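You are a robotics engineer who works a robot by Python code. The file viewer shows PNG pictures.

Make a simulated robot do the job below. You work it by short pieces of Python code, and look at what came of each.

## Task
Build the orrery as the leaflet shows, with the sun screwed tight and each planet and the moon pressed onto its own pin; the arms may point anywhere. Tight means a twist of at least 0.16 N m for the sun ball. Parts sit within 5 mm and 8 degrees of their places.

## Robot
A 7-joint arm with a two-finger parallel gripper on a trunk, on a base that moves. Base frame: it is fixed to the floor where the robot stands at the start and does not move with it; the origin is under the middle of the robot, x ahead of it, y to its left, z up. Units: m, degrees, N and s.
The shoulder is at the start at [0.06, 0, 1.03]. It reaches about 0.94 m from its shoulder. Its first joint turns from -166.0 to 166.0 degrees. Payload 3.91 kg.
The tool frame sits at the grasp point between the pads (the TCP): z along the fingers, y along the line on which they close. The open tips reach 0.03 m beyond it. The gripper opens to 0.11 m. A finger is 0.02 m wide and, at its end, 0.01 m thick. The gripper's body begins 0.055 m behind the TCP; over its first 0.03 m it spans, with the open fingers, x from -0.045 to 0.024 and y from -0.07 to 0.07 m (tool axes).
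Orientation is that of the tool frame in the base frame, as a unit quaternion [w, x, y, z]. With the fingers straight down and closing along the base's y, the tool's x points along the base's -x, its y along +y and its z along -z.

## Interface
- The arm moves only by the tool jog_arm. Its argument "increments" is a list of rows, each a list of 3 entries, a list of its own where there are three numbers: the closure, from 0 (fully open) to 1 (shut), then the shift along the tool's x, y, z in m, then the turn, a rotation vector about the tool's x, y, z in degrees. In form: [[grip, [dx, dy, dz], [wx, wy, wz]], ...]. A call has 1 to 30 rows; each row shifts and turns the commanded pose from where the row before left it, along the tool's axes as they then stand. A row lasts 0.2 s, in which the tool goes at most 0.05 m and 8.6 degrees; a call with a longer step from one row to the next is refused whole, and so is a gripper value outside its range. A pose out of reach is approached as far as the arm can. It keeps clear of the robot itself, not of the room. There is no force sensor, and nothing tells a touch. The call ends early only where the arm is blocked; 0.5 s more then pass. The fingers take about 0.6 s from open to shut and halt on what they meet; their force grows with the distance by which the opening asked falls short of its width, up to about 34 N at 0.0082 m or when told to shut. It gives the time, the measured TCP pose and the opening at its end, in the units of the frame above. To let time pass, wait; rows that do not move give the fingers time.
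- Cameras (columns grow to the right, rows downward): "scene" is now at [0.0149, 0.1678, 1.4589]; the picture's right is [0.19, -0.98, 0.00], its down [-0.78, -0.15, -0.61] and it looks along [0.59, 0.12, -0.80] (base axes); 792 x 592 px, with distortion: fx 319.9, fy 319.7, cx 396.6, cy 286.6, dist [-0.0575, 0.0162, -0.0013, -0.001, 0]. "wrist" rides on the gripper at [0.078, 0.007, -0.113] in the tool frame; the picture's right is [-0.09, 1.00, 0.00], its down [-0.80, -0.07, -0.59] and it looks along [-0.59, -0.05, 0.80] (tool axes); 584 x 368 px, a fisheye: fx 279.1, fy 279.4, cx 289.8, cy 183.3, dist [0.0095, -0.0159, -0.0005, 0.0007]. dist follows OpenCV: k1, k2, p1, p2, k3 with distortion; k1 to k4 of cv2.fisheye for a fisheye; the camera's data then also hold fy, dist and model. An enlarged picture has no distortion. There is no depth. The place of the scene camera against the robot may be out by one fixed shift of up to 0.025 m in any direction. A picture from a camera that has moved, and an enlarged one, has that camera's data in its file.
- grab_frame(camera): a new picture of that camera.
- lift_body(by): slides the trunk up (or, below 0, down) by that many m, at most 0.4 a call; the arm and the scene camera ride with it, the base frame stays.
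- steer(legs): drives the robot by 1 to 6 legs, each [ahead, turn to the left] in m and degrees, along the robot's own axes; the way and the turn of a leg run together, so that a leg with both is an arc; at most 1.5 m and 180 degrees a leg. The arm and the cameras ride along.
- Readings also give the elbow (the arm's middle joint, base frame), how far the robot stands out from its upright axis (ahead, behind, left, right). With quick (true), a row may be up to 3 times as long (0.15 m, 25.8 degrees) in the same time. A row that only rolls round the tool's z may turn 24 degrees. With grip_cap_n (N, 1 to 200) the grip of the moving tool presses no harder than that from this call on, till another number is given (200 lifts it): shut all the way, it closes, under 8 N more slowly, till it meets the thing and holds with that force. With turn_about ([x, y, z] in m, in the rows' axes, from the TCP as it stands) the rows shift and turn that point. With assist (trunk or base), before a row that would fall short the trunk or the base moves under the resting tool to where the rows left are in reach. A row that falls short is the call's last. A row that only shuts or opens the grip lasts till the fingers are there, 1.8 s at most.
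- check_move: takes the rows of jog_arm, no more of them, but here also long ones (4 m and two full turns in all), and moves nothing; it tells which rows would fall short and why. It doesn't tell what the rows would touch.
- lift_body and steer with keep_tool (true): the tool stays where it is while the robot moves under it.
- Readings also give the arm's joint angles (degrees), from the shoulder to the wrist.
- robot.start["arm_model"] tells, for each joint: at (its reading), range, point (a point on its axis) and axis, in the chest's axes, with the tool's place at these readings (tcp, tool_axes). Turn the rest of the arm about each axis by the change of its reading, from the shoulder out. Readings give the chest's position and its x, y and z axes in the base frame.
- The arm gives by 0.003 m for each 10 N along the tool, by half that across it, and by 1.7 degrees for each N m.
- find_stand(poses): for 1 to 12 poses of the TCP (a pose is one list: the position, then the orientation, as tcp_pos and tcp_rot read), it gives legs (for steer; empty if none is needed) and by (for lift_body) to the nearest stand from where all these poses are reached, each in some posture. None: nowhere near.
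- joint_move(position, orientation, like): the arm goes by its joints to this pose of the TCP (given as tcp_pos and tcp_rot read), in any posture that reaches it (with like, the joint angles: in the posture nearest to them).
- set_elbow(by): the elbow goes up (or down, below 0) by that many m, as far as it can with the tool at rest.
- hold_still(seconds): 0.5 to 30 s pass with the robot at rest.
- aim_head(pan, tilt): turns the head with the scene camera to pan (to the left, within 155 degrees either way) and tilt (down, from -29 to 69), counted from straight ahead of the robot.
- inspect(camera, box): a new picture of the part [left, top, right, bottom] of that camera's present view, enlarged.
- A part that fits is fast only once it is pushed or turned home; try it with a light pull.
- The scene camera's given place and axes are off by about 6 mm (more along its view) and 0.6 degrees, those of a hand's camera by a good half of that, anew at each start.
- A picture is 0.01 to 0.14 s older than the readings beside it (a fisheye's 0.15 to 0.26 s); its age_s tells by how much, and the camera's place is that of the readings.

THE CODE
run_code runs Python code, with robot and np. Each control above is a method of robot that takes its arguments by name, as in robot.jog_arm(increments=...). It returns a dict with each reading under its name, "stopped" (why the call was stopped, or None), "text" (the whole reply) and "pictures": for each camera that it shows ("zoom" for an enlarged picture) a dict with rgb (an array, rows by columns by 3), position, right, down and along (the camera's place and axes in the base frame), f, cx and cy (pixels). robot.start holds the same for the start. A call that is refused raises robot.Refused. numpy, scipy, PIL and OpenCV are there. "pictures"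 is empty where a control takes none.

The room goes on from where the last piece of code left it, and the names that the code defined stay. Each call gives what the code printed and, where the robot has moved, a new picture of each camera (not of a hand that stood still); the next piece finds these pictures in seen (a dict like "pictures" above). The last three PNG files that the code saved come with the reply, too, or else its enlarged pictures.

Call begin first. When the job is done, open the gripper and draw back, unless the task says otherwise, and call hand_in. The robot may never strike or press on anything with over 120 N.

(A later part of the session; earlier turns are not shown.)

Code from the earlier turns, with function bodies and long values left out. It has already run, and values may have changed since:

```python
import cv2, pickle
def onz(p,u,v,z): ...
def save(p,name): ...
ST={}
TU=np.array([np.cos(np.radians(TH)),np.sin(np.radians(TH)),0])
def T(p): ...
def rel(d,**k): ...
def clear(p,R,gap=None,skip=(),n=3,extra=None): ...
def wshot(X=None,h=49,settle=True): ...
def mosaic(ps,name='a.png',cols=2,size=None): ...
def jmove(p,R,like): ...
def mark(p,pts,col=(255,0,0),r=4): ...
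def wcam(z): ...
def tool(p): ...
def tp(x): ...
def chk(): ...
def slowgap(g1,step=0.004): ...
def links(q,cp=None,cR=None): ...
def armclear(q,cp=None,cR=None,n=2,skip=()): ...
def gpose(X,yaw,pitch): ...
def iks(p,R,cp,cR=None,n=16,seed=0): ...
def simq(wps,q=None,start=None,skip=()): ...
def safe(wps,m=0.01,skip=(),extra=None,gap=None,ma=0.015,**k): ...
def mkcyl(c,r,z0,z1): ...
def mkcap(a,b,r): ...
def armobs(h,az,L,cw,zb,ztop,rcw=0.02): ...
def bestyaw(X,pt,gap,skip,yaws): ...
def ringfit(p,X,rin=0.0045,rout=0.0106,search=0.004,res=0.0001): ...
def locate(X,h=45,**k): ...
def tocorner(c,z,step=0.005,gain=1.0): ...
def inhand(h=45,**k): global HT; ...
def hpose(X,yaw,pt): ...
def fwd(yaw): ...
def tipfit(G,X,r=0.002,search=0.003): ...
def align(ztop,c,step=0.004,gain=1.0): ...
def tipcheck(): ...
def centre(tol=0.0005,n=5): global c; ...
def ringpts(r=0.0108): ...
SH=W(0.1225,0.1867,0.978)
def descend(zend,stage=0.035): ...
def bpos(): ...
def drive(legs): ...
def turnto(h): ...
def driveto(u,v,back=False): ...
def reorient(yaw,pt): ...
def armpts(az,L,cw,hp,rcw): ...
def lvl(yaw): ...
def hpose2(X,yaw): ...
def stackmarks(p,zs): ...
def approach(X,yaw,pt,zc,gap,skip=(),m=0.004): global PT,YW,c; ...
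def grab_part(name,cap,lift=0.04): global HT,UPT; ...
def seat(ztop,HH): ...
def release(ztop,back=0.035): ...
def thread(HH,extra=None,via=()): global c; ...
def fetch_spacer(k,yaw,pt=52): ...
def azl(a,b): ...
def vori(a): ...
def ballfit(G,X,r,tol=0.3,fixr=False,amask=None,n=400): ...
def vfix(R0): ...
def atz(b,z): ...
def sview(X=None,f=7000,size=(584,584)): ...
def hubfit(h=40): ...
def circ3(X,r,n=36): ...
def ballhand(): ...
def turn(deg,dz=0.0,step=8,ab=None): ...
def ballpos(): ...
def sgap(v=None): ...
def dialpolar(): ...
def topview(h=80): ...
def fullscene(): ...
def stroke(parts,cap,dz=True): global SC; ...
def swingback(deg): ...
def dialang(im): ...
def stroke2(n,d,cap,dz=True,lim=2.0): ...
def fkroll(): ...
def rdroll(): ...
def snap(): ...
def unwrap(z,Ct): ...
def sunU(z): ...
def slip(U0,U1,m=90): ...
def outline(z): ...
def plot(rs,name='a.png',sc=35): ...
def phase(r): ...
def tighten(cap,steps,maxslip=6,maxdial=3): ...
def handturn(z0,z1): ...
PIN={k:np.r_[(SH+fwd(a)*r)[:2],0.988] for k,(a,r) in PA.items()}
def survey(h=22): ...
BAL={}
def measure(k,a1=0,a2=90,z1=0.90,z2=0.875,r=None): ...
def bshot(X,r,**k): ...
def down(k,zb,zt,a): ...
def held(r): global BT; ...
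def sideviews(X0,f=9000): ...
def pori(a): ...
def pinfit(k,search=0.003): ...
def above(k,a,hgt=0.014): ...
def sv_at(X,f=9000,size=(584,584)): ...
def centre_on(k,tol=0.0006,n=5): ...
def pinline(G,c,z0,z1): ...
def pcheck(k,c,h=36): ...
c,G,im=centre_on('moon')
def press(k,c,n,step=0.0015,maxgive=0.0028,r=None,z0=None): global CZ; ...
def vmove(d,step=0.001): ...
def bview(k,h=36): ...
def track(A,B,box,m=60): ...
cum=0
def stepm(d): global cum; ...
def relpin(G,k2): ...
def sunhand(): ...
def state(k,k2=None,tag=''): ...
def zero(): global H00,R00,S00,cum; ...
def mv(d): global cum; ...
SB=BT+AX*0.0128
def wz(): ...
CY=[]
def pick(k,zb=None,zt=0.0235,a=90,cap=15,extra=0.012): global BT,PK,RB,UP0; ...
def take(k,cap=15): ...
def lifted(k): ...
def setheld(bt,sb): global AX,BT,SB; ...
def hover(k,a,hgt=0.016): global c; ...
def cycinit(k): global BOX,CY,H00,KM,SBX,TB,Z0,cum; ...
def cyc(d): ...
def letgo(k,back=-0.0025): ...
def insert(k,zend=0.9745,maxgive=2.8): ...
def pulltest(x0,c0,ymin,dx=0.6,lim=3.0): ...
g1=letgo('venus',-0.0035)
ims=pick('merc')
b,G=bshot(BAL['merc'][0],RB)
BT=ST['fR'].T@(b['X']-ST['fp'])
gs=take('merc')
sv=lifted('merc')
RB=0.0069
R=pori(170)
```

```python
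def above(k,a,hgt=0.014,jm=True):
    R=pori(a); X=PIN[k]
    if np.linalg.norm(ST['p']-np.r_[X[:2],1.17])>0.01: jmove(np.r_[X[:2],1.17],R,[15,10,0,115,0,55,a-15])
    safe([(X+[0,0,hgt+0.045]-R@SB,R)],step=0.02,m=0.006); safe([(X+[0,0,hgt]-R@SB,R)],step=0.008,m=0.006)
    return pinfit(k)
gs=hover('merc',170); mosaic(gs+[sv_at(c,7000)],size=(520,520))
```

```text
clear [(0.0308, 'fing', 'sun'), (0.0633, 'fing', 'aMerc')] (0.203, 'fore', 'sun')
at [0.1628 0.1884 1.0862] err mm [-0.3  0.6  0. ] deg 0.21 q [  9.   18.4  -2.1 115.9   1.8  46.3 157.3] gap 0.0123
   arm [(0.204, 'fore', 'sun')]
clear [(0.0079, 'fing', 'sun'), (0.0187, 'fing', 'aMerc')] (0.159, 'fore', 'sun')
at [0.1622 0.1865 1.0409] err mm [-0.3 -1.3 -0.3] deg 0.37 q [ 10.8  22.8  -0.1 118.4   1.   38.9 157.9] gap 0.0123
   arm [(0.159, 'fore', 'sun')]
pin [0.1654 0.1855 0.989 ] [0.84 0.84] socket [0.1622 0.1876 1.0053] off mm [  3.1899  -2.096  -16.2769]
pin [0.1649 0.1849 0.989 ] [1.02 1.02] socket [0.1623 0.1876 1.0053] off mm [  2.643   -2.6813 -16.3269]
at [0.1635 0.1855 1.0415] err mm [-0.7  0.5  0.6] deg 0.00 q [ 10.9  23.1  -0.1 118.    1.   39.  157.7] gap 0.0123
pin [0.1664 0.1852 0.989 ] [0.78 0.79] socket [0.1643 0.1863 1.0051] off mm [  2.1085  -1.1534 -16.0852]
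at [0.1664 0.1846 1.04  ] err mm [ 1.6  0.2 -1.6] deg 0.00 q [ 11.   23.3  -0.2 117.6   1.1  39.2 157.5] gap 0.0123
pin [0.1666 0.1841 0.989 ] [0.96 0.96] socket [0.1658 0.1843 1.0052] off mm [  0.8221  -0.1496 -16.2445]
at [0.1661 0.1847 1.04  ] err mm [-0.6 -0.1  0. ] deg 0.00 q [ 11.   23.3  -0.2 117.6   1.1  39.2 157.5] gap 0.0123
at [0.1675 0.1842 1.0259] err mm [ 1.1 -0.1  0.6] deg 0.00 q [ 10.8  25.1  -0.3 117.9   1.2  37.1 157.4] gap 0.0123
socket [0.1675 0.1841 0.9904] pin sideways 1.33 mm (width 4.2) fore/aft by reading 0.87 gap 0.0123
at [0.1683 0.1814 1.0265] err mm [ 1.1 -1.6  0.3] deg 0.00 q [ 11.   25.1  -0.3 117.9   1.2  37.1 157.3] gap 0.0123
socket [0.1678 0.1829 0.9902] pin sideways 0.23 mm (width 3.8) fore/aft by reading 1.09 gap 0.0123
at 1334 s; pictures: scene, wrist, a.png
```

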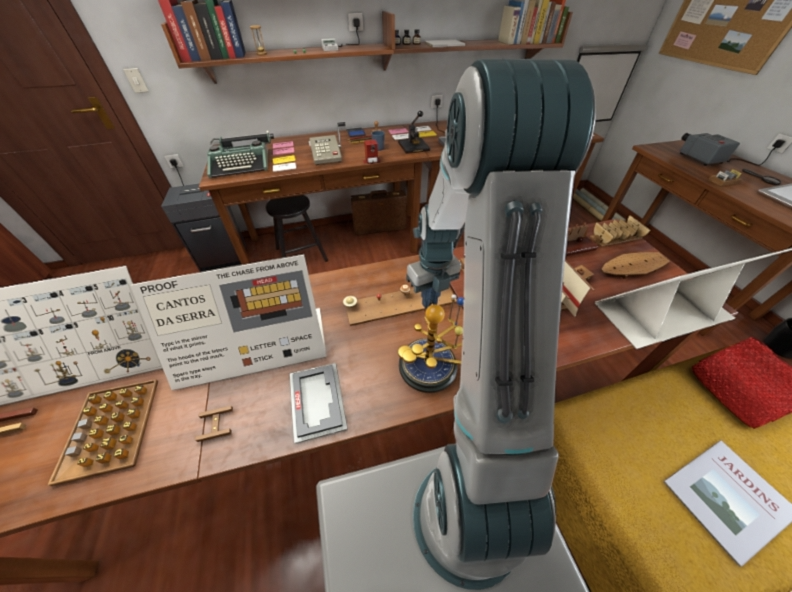

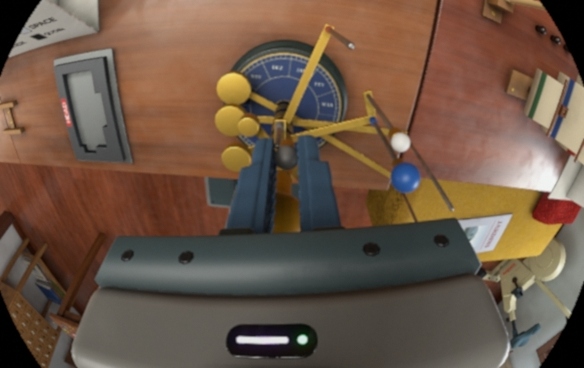

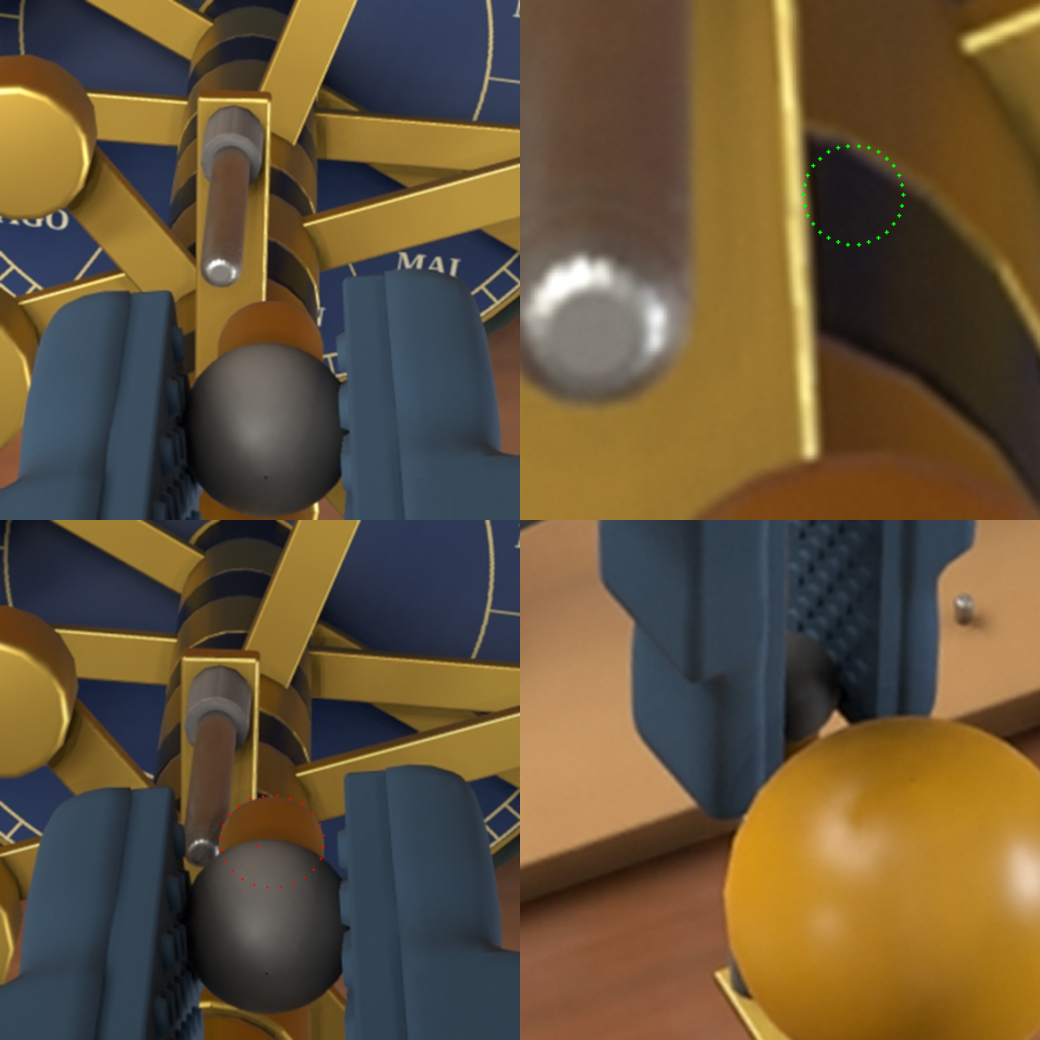

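```python
P1=onz(gs[0],221*584/520,271*584/520,0.989); P2=onz(gs[2],203*584/520,(852-520)*584/520,0.989); print(T(P1),T(P2))
rel([0,0,0.013],step=0.004); wshot(); PIN['merc']=(P1+P2)/2
rel(np.r_[(PIN['merc']-tp(SB))[:2],0],step=0.003); wshot()
G=wshot(PIN['merc'],22,False); gg=mark(G,np.vstack([circ3(PIN['merc'],0.001,12),circ3(np.r_[tp(SB)[:2],0.989],0.0002,3)]),r=1); save(cv2.resize(gg['rgb'],None,fx=1.5,fy=1.5,interpolation=cv2.INTER_CUBIC),'a.png'); print(T(tp(SB)))
```

```text
[0.1642 0.189  0.989 ] [0.1656 0.1886 0.989 ]
at [0.1673 0.1825 1.039 ] err mm [-1.1  0.8 -0.4] deg 0.11 q [ 10.9  23.6  -0.6 117.5   1.3  39.  157.1] gap 0.0123
at [0.1645 0.1887 1.0386] err mm [-0.3 -0.3 -0.2] deg 0.00 q [ 10.1  23.2  -0.6 118.1   1.3  38.7 157.9] gap 0.0123
[0.165  0.1892 1.0027]
at 1337 s; pictures: scene, wrist, a.png
```

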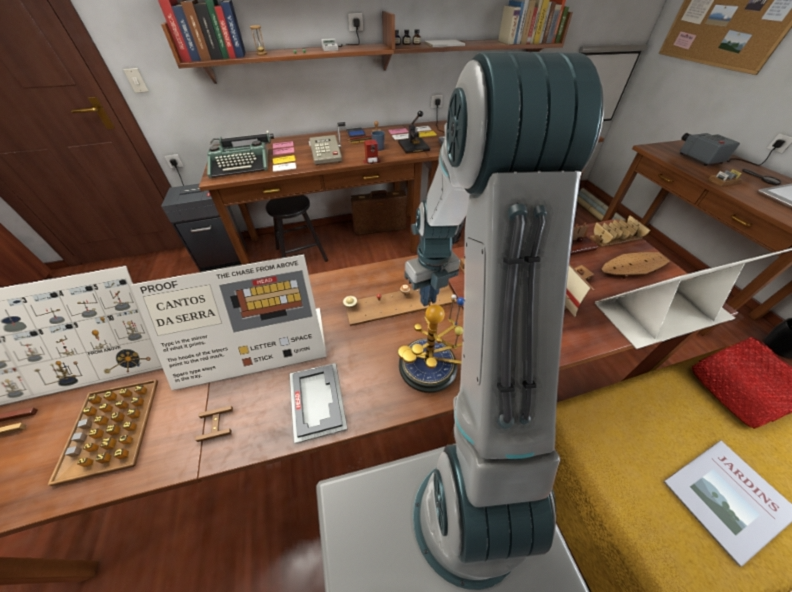

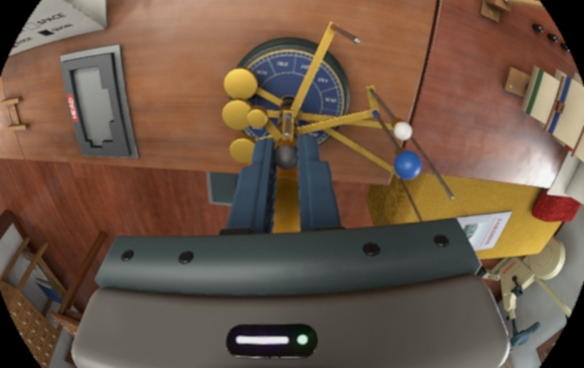

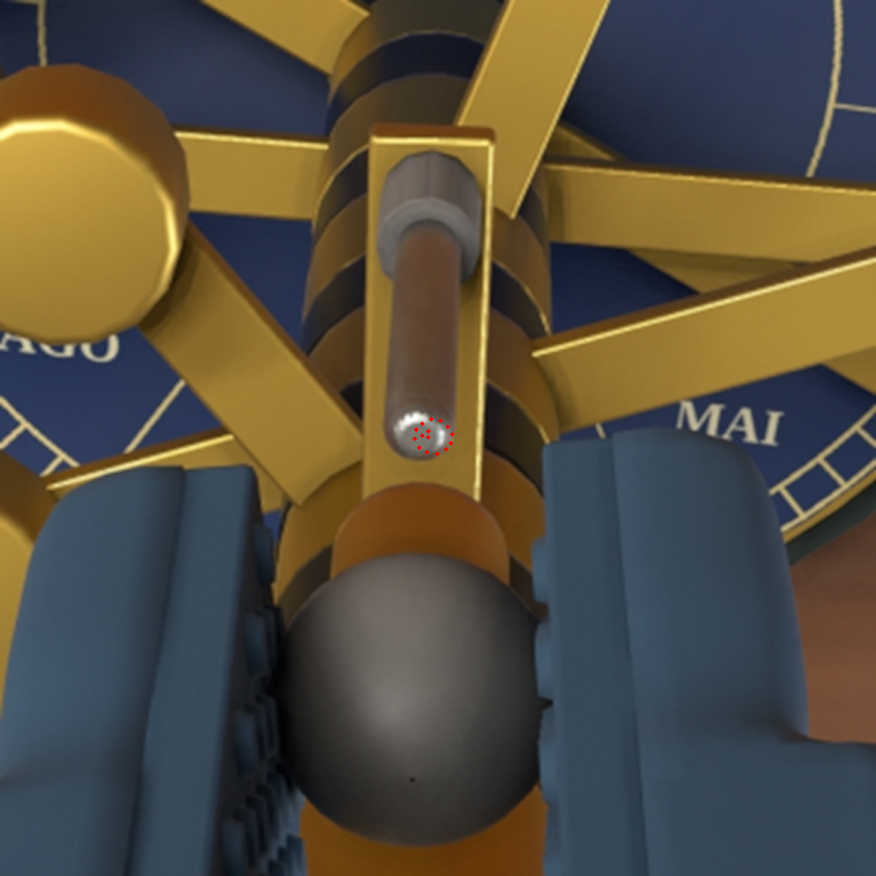

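```python
c=onz(G,418/1.5,437/1.5,0.9882); c[2]=0.989; PIN['merc']=c; print(T(c))
rel(np.r_[(c-tp(SB))[:2]*0.8,0.9905-tp(SB)[2]],step=0.003); wshot()
G=wshot(PIN['merc'],22,False); Xc=np.r_[tp(SB)[:2],0.9602]
gg=mark(G,np.vstack([circ3(Xc,0.003,16),circ3(tp(SB),0.0044,24)]),r=1); save(cv2.resize(gg['rgb'],None,fx=1.5,fy=1.5,interpolation=cv2.INTER_CUBIC),'a.png'); print(T(tp(SB)))
```

```text
[0.1644 0.1896 0.989 ]
at [0.164  0.1894 1.0275] err mm [-0.   0.5  1.5] deg 0.00 q [ 10.   24.5  -0.7 118.7   1.5  36.9 157.7] gap 0.0123
[0.164  0.1897 0.9912]
at 1339 s; pictures: scene, wrist, a.png
```

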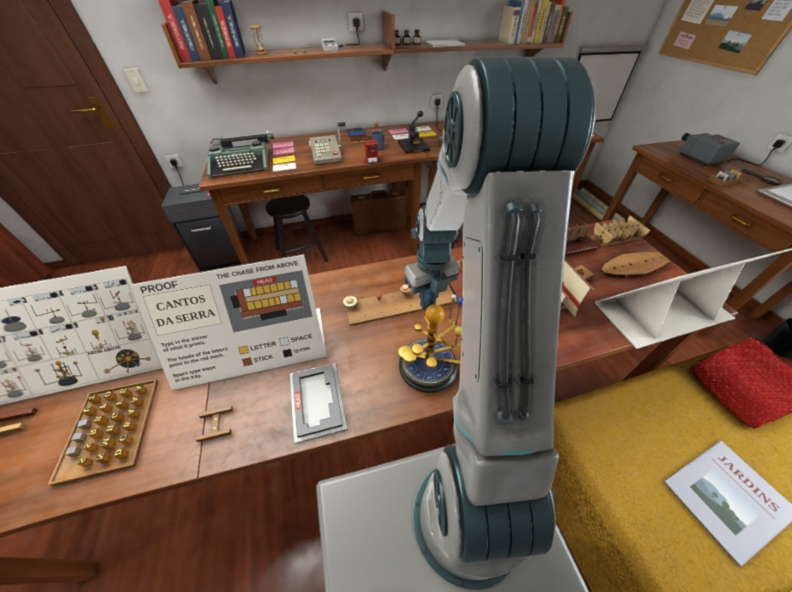

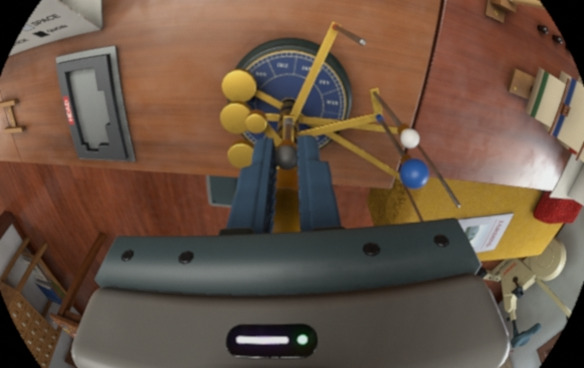

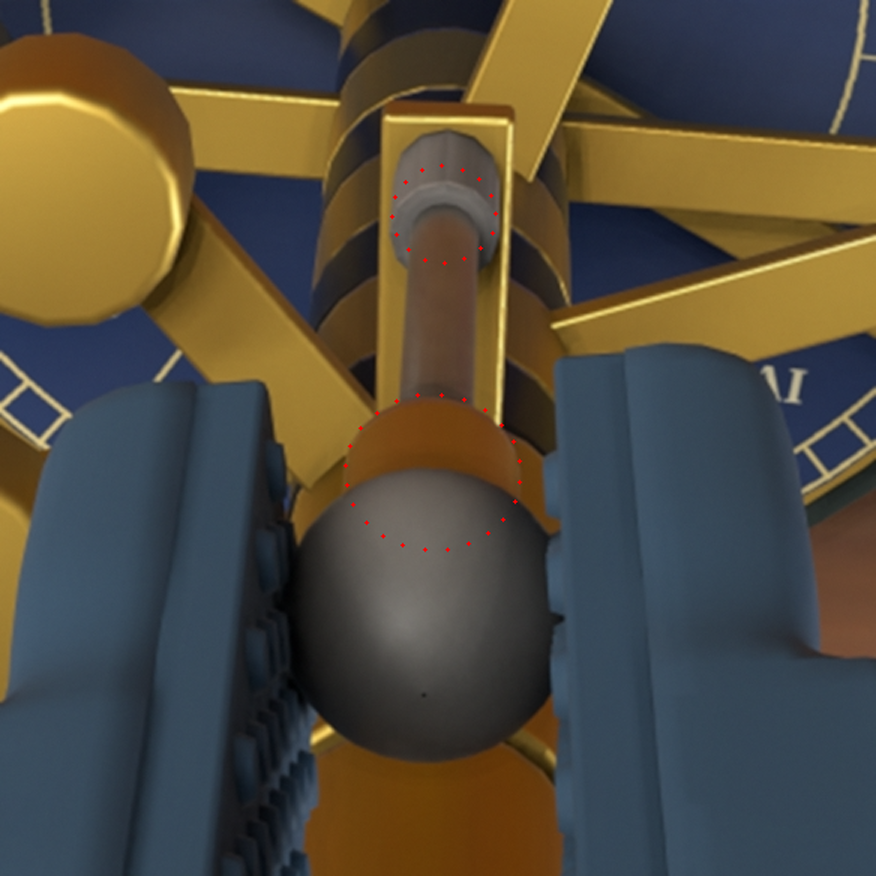

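```python
rel(-TU*0.0006); mosaic(insert('merc',zend=0.9750))
```

```text
at [0.1631 0.1885 1.0275] err mm [-0.  -1.  -0.1] deg 0.00 q [ 10.   24.4  -0.7 118.9   1.5  36.8 157.8] gap 0.0123
mm per px at collar 0.087 start [0.1635 0.1892 0.9915]
cmd  -3.0 z 0.9892 read [ 0.2  0.1 -2.2] give 0.8 collar mm [0.04 0.99] ball [0.1  0.01]
cmd  -6.0 z 0.9849 read [-0.1  0.6 -6.5] give -0.5 collar mm [0.05 2.61] ball [0.11 0.01]
cmd  -9.0 z 0.9831 read [-0.4  0.8 -8.4] give 0.6 collar mm [-0.33  3.61] ball [0.1  0.01]
cmd -10.5 z 0.9818 read [-0.2  1.2 -9.7] give 0.8 collar mm [-0.38  4.28] ball [0.1  0.02]
cmd -12.0 z 0.9801 read [  0.9   0.6 -11.3] give 0.7 collar mm [-0.41  4.73] ball [0.1  0.04]
cmd -13.5 z 0.9785 read [  0.4   1.1 -13. ] give 0.5 collar mm [-0.44  5.64] ball [0.1  0.03]
cmd -15.0 z 0.9770 read [  0.7   1.2 -14.5] give 0.5 collar mm [nan nan] ball [0.1  0.04]
cmd -16.5 z 0.9765 read [  0.6   0.5 -14.9] give 1.5 collar mm [nan nan] ball [0.09 0.03]
at 1351 s; pictures: scene, wrist, a.png
```

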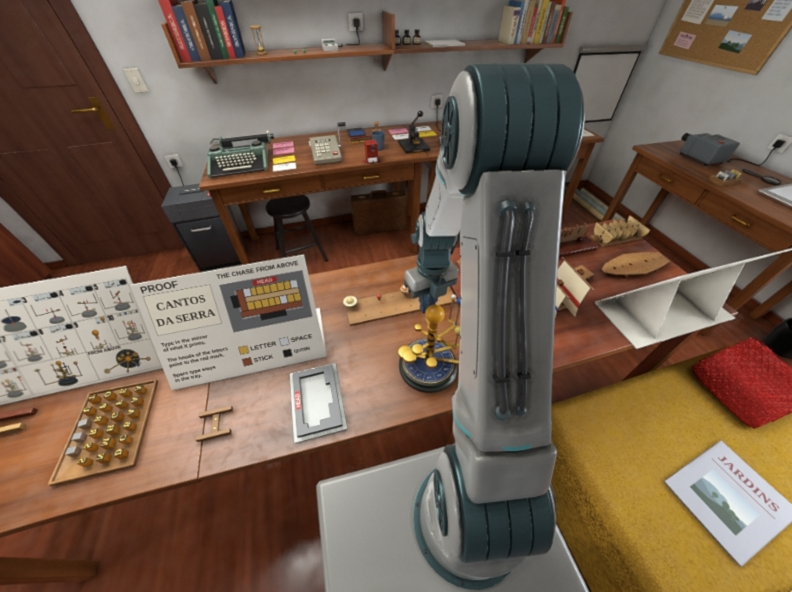

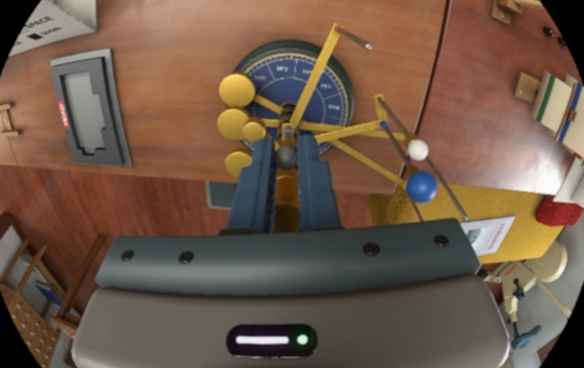

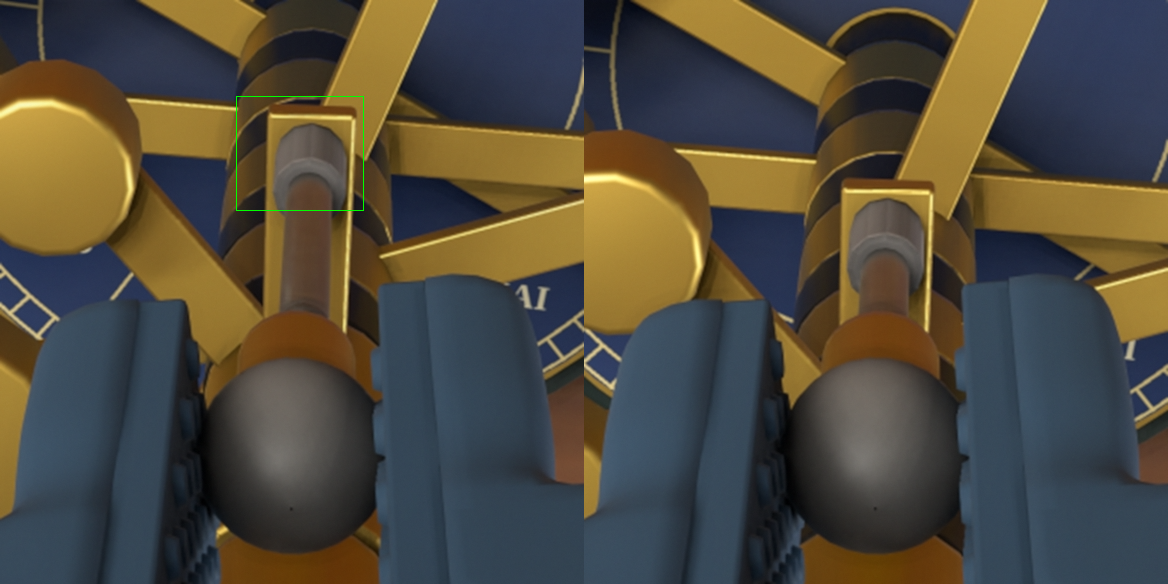

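```python
Z0=CY[-1][2]; TB=(256,176,354,270)
print([ (round(x[0],1),(track(Z0,x[2],TB,70)*KM).round(2)) for x in CY[-5:]])
for d in (-0.0013,0.0018,0.0012,0.0008,0.0008,0.0008): cyc(d)
```

```text
[(np.float64(-10.5), array([ 0.19, -2.19])), (np.float64(-12.0), array([ 0.16, -1.74])), (np.float64(-13.5), array([ 0.13, -0.83])), (np.float64(-15.0), array([ 0.11, -0.43])), (np.float64(-16.5), array([ 0., -0.]))]
cmd -17.8 z 0.9764 read [  1.4   0.1 -15. ] give 2.7 collar mm [0.02 0.27] ball [0.08 0.04]
cmd -16.0 z 0.9772 read [  1.1   0.4 -14.2] give 1.7 collar mm [ 0.06 -0.23] ball [0.09 0.04]
cmd -14.8 z 0.9780 read [ -0.1   1.  -13.4] give 1.3 collar mm [-0.04 -0.77] ball [0.09 0.04]
cmd -14.0 z 0.9781 read [ -0.1   0.9 -13.4] give 0.6 collar mm [-0.02 -0.86] ball [0.09 0.03]
cmd -13.2 z 0.9788 read [ -0.4   0.6 -12.6] give 0.5 collar mm [-0.04 -0.98] ball [0.09 0.04]
cmd -12.4 z 0.9794 read [  0.9   0.3 -12.1] give 0.3 collar mm [-0.02 -1.24] ball [0.09 0.03]
at 1357 s; pictures: scene, wrist, 3552_zoom.png, 3555_zoom.png, 3558_zoom.png
```

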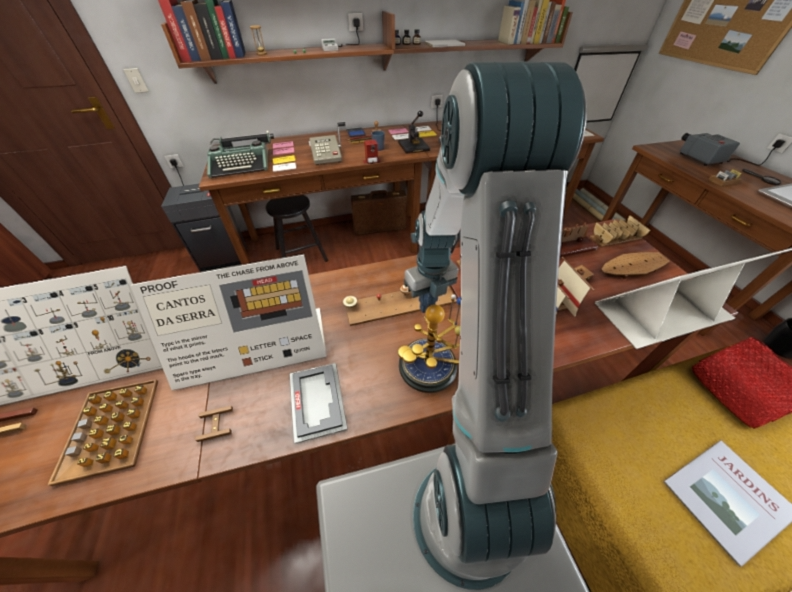

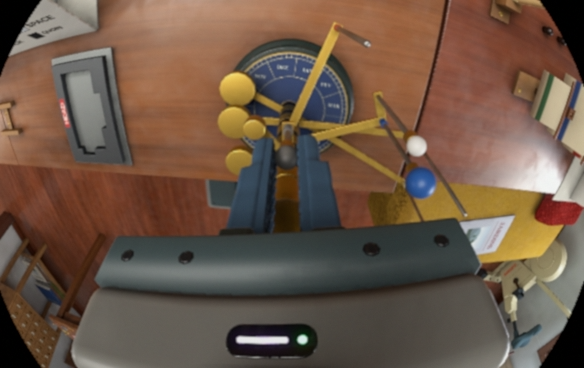

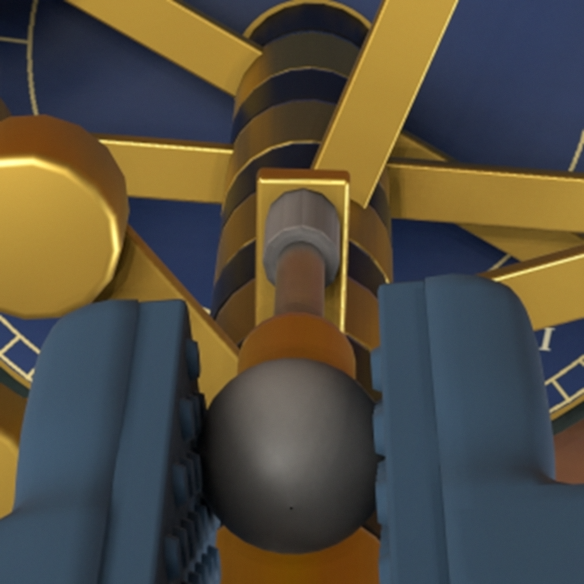

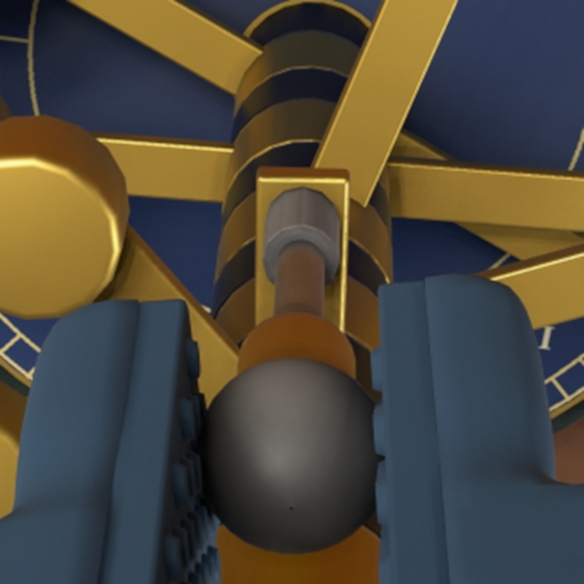

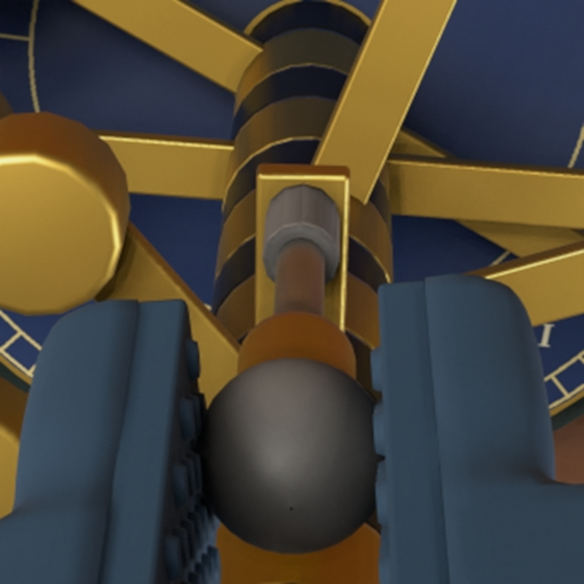

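```python
yl=CY[-1][1][1]
for i in range(4):
    a,rd=cyc(0.0008)
    if a[1]<yl-0.6: print('popped'); break
    yl=a[1]
print('down')
while cum>-17.3: cyc(-0.001)
```

```text
cmd -11.6 z 0.9794 read [  0.8   0.3 -12.1] give -0.5 collar mm [-0.03 -1.25] ball [0.1  0.03]
cmd -10.8 z 0.9797 read [  0.6   0.3 -11.8] give -1.0 collar mm [ 0.   -1.47] ball [0.1  0.03]
cmd -10.0 z 0.9815 read [ 0.2  0.6 -9.9] give 0.0 collar mm [ 0.18 -2.56] ball [0.1  0.02]
popped
down
cmd -11.0 z 0.9805 read [  0.9   1.1 -11. ] give -0.0 collar mm [ 0.21 -2.13] ball [0.11 0.03]
cmd -12.0 z 0.9805 read [  0.9   1.1 -11. ] give 1.0 collar mm [ 0.21 -2.12] ball [0.11 0.03]
cmd -13.0 z 0.9789 read [  0.6  -0.3 -12.6] give 0.4 collar mm [ 0.2 -1.4] ball [0.11 0.04]
cmd -14.0 z 0.9773 read [  0.4   0.9 -14.2] give -0.2 collar mm [ 0.17 -0.96] ball [0.1  0.03]
cmd -15.0 z 0.9772 read [  0.5   0.7 -14.3] give 0.7 collar mm [ 0.36 -0.95] ball [0.11 0.04]
cmd -16.0 z 0.9768 read [  0.8   1.1 -14.6] give 1.3 collar mm [ 0.32 -0.56] ball [0.11 0.04]
cmd -17.0 z 0.9760 read [  0.6   1.  -15.4] give 1.5 collar mm [-0.08 -0.2 ] ball [0.11 0.05]
cmd -18.0 z 0.9763 read [  1.4   1.5 -15.2] give 2.8 collar mm [-0.13  0.29] ball [0.1  0.05]
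at 1367 s; pictures: scene, wrist, 3586_zoom.png, 3589_zoom.png, 3592_zoom.png
```

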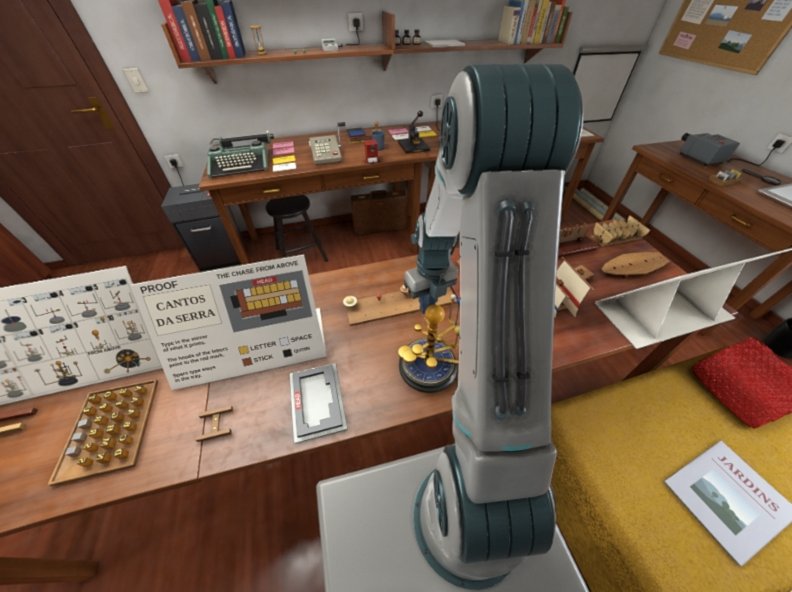

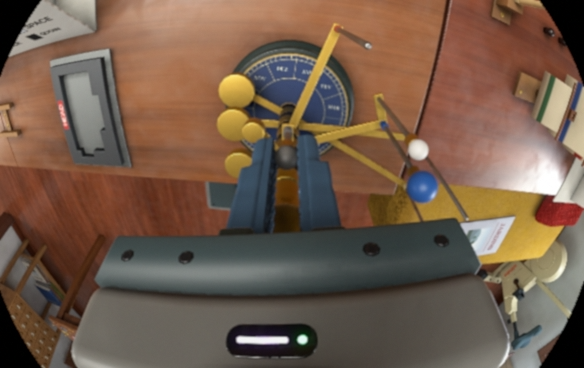

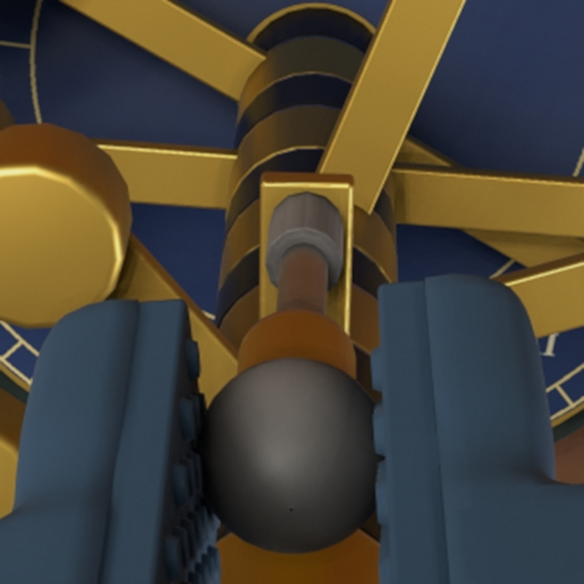

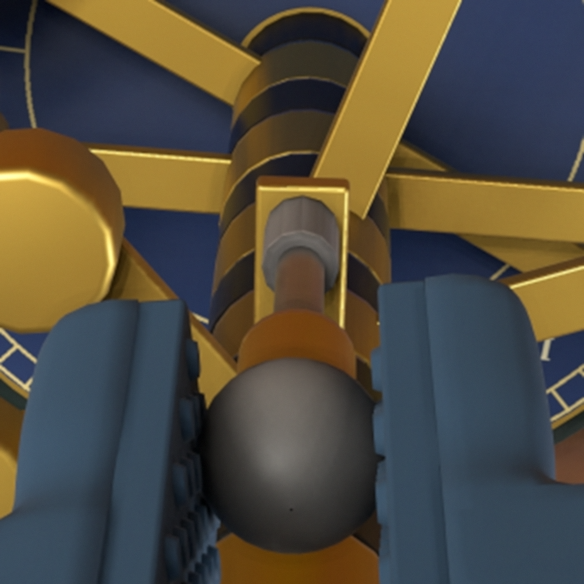

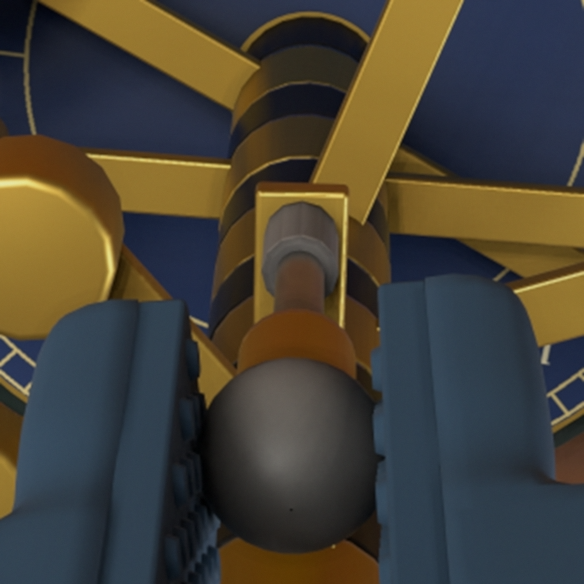

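```python
for d in (0.002,0.002,0.001,0.001): cyc(d)
```

```text
cmd -16.0 z 0.9764 read [  0.4   0.8 -15. ] give 0.9 collar mm [ 0.03 -0.24] ball [0.1  0.05]
cmd -14.0 z 0.9775 read [  0.1   0.2 -13.9] give 0.0 collar mm [ 0.08 -0.8 ] ball [0.11 0.03]
cmd -13.0 z 0.9791 read [  0.8   0.3 -12.3] give 0.6 collar mm [ 0.04 -1.22] ball [0.11 0.03]
cmd -12.0 z 0.9797 read [  0.1   0.1 -11.8] give 0.2 collar mm [-0.12 -1.74] ball [0.11 0.03]
at 1371 s; pictures: scene, wrist, 3599_zoom.png, 3602_zoom.png, 3605_zoom.png
```

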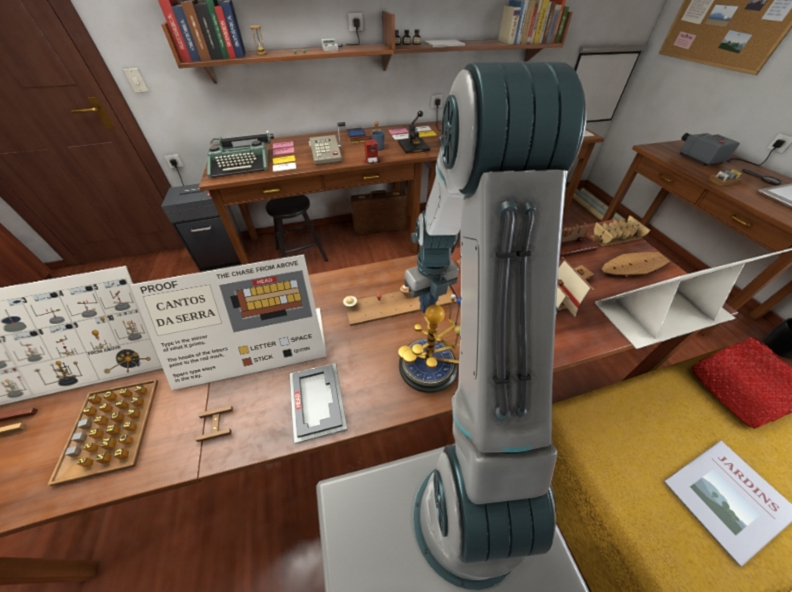

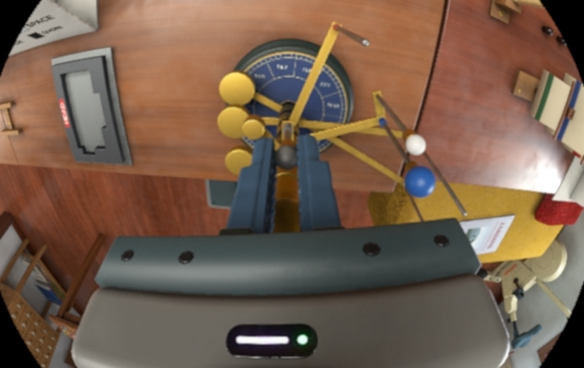

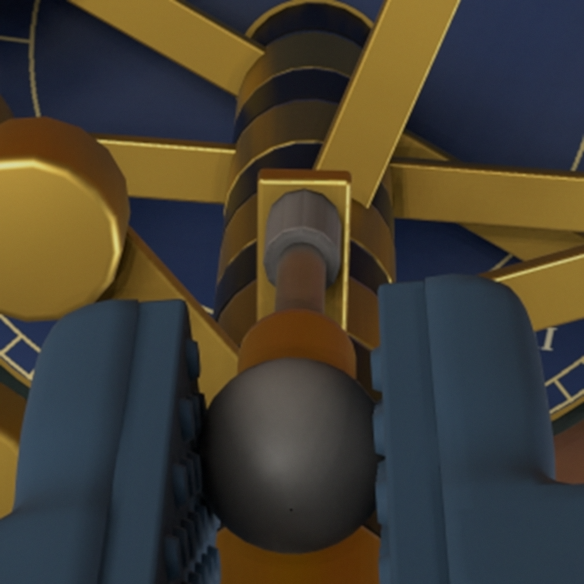

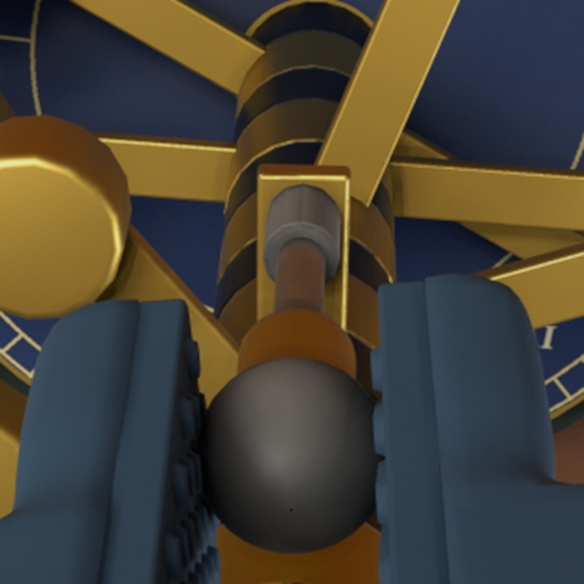

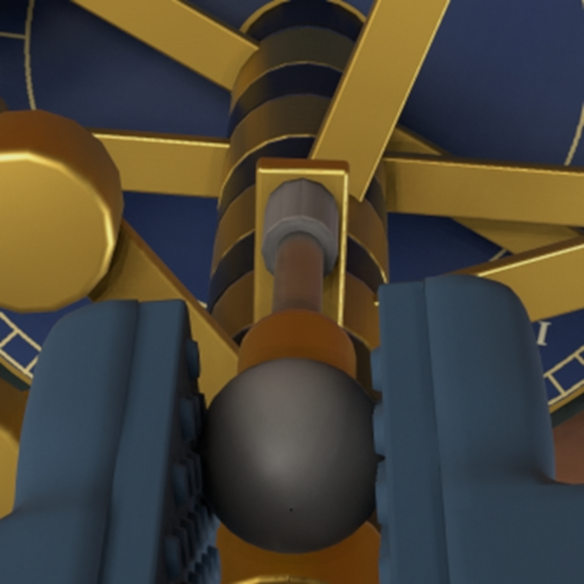

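```python
CW=SH-fwd(3)*0.036; CW[2]=0.958
C0=sv_at(CW,9000); CB=(225,215,365,365)
def cw(d):
    cyc(d); B=sv_at(CW,9000); print('      counterweight mm',(track(C0,B,CB,30)/11.8).round(2))
for d in (0.0008,-0.0015,-0.0015,-0.0015,-0.002): cw(d)
im0=C0['rgb'].copy(); cv2.rectangle(im0,CB[:2],CB[2:],(0,255,0),1); save(im0,'a.png')
```

```text
cmd -11.2 z 0.9806 read [  0.    0.1 -10.9] give 0.3 collar mm [-0.06 -2.07] ball [0.11 0.03]
      counterweight mm [-0.09  0.01]
cmd -12.7 z 0.9794 read [  0.2  -0.2 -12.1] give 0.6 collar mm [-0.03 -1.62] ball [0.11 0.03]
      counterweight mm [-0.17  0.03]
cmd -14.2 z 0.9791 read [ -0.   -0.  -12.4] give 1.8 collar mm [-0.01 -1.14] ball [0.11 0.04]
      counterweight mm [-0.22  0.02]
cmd -15.7 z 0.9777 read [ -0.3  -0.3 -13.8] give 1.9 collar mm [ 0.01 -0.59] ball [0.1  0.03]
      counterweight mm [-0.21 -0.54]
cmd -17.7 z 0.9765 read [  1.    0.2 -15. ] give 2.7 collar mm [0.08 0.21] ball [0.1  0.05]
      counterweight mm [-0.29 -1.28]
at 1377 s; pictures: scene, wrist, a.png
```

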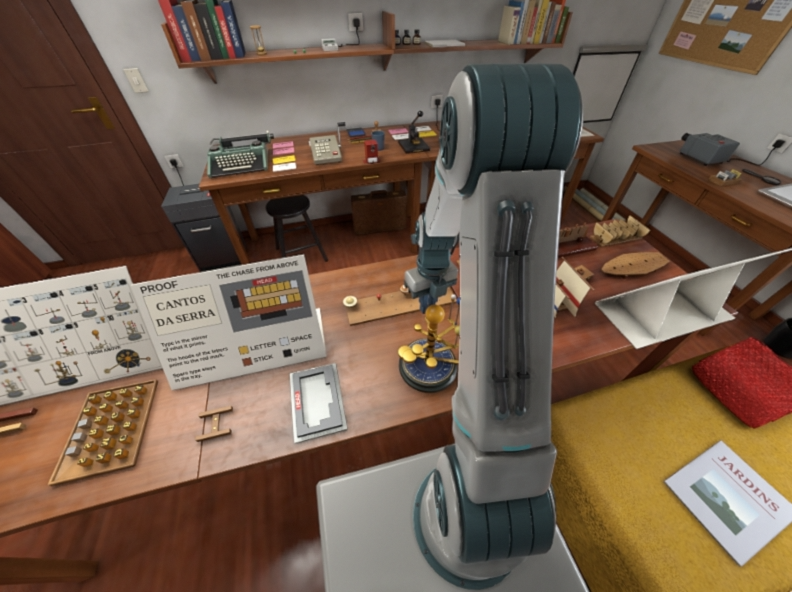

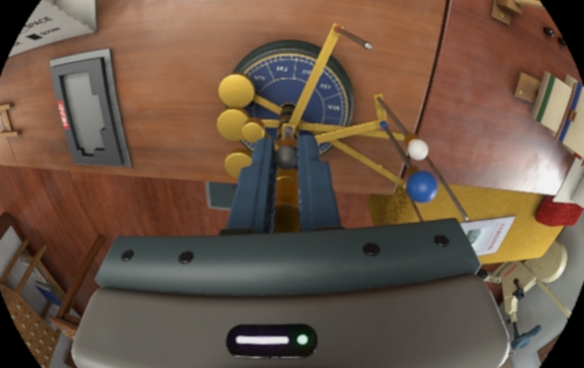

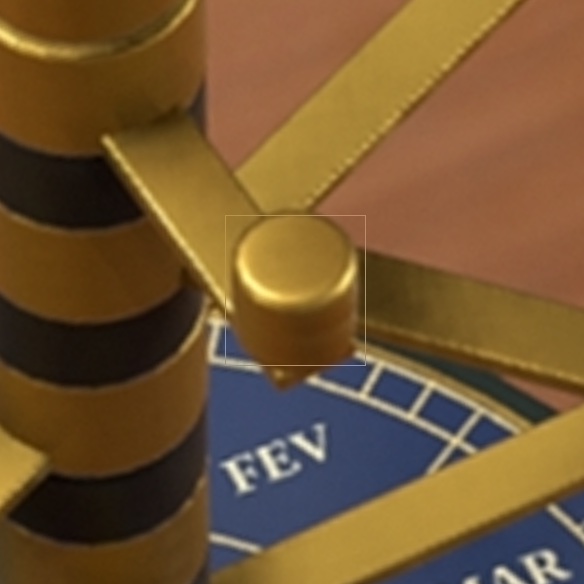

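```python
for d in (0.002,0.0015,0.001,0.001,0.0008): cw(d)
```

```text
cmd -15.7 z 0.9762 read [ -0.1   1.2 -15.2] give 0.4 collar mm [ 0.23 -0.33] ball [0.11 0.04]
      counterweight mm [-0.04 -0.87]
cmd -14.2 z 0.9777 read [ -0.2   0.4 -13.8] give 0.4 collar mm [ 0.16 -0.92] ball [0.11 0.04]
      counterweight mm [-0.05  0.06]
cmd -13.2 z 0.9791 read [  0.7   0.2 -12.3] give 0.8 collar mm [ 0.05 -1.31] ball [0.11 0.03]
      counterweight mm [-0.01  0.02]
cmd -12.2 z 0.9804 read [  0.1   0.7 -11. ] give 1.1 collar mm [ 0.06 -1.69] ball [0.11 0.04]
      counterweight mm [-0.04 -0.01]
cmd -11.4 z 0.9808 read [  0.2   0.2 -10.7] give 0.7 collar mm [ 0.07 -2.08] ball [0.11 0.03]
      counterweight mm [-0.06 -0.04]
at 1382 s; pictures: scene, wrist, 3654_zoom.png, 3657_zoom.png, 3659_zoom.png
```

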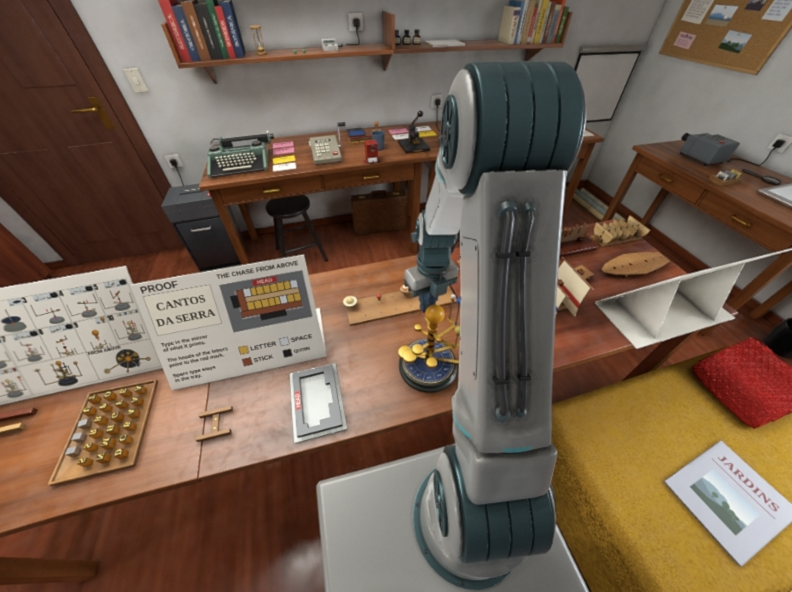

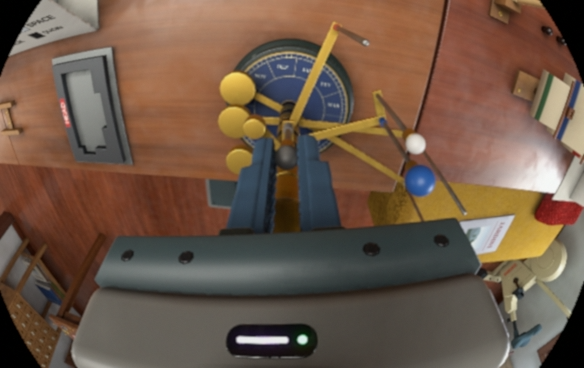

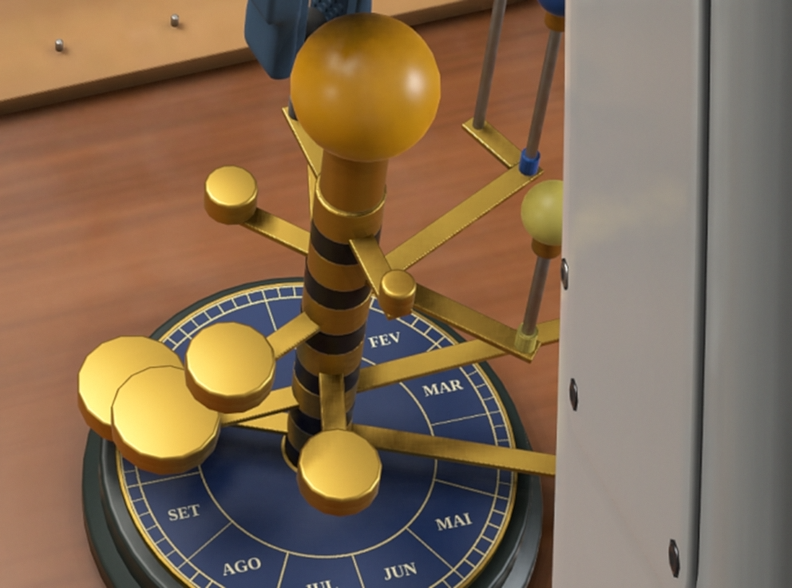

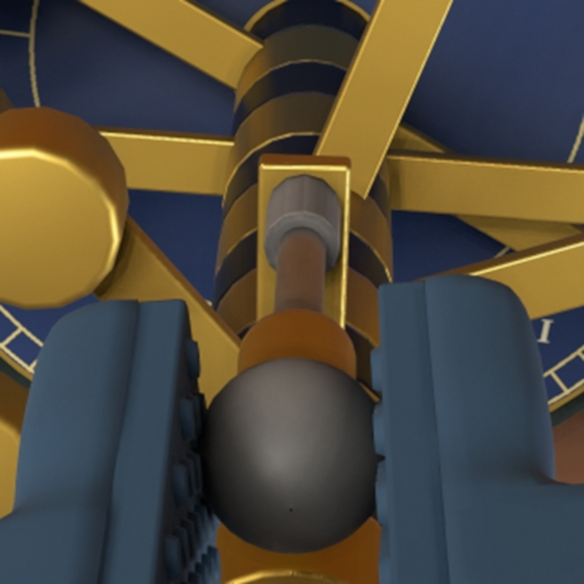

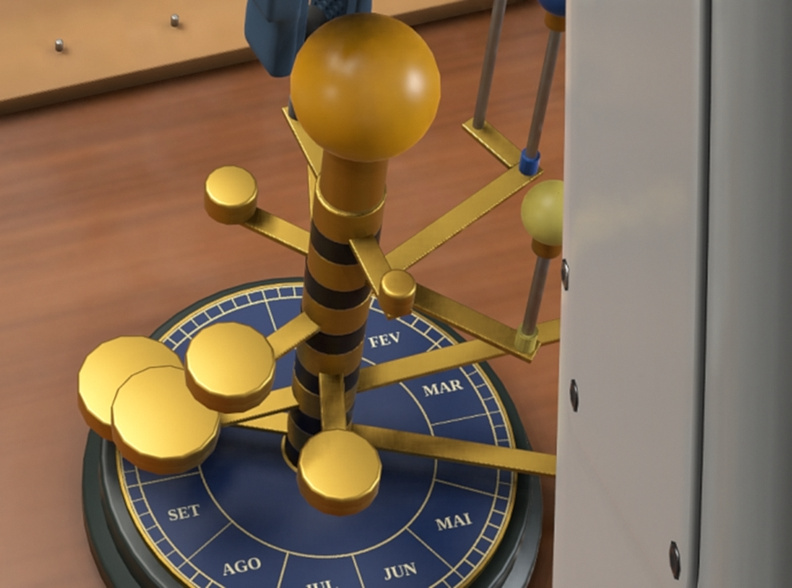

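```python
for d in (0.004,-0.002,-0.002,-0.001,-0.001,-0.001,-0.0015,-0.0015): cw(d)
print('pull')
for d in (0.002,0.0012,0.001,0.001): cw(d)
```

```text
cmd  -7.4 z 0.9843 read [ 0.7  1.6 -7.2] give 0.2 collar mm [ 0.16 -3.53] ball [0.12 0.02]
      counterweight mm [-0.09 -0.05]
cmd  -9.4 z 0.9832 read [ 0.2  0.2 -8.3] give 1.1 collar mm [ 0.16 -3.1 ] ball [0.11 0.02]
      counterweight mm [-0.03 -0.09]
cmd -11.4 z 0.9811 read [  0.   -0.3 -10.3] give 1.0 collar mm [-0.1  -2.29] ball [0.11 0.03]
      counterweight mm [-0.14  0.14]
cmd -12.4 z 0.9795 read [ -0.4  -0.3 -11.9] give 0.4 collar mm [-0.07 -1.78] ball [0.11 0.03]
      counterweight mm [-0.22  0.19]
cmd -13.4 z 0.9796 read [ -0.4  -0.4 -11.9] give 1.5 collar mm [-0.06 -1.75] ball [0.11 0.03]
      counterweight mm [-0.24  0.2 ]
cmd -14.4 z 0.9786 read [ -0.5  -0.1 -12.8] give 1.5 collar mm [-0.05 -1.04] ball [0.11 0.04]
      counterweight mm [-0.29  0.2 ]
cmd -15.9 z 0.9773 read [  0.2  -0.2 -14.1] give 1.7 collar mm [ 0.02 -0.7 ] ball [0.11 0.04]
      counterweight mm [-0.27 -0.24]
cmd -17.4 z 0.9762 read [  0.7  -0.3 -15.3] give 2.1 collar mm [ 0.12 -0.01] ball [0.09 0.04]
      counterweight mm [-0.11 -0.95]
pull
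cmd -15.4 z 0.9777 read [  0.7   0.9 -13.7] give 1.6 collar mm [ 0.16 -0.68] ball [0.09 0.04]
      counterweight mm [-0.04 -0.02]
cmd -14.2 z 0.9780 read [ -0.    1.6 -13.5] give 0.7 collar mm [ 0.15 -1.07] ball [0.09 0.03]
      counterweight mm [0.05 0.17]
cmd -13.2 z 0.9795 read [ -0.1   0.8 -11.9] give 1.2 collar mm [ 0.13 -1.32] ball [0.09 0.03]
      counterweight mm [-0.17 -0.04]
cmd -12.2 z 0.9800 read [ -1.   -0.2 -11.5] give 0.7 collar mm [ 0.14 -1.45] ball [0.1  0.03]
      counterweight mm [-0.11 -0.31]
at 1395 s; pictures: scene, wrist, 3715_zoom.png, 3718_zoom.png, 3720_zoom.png
```

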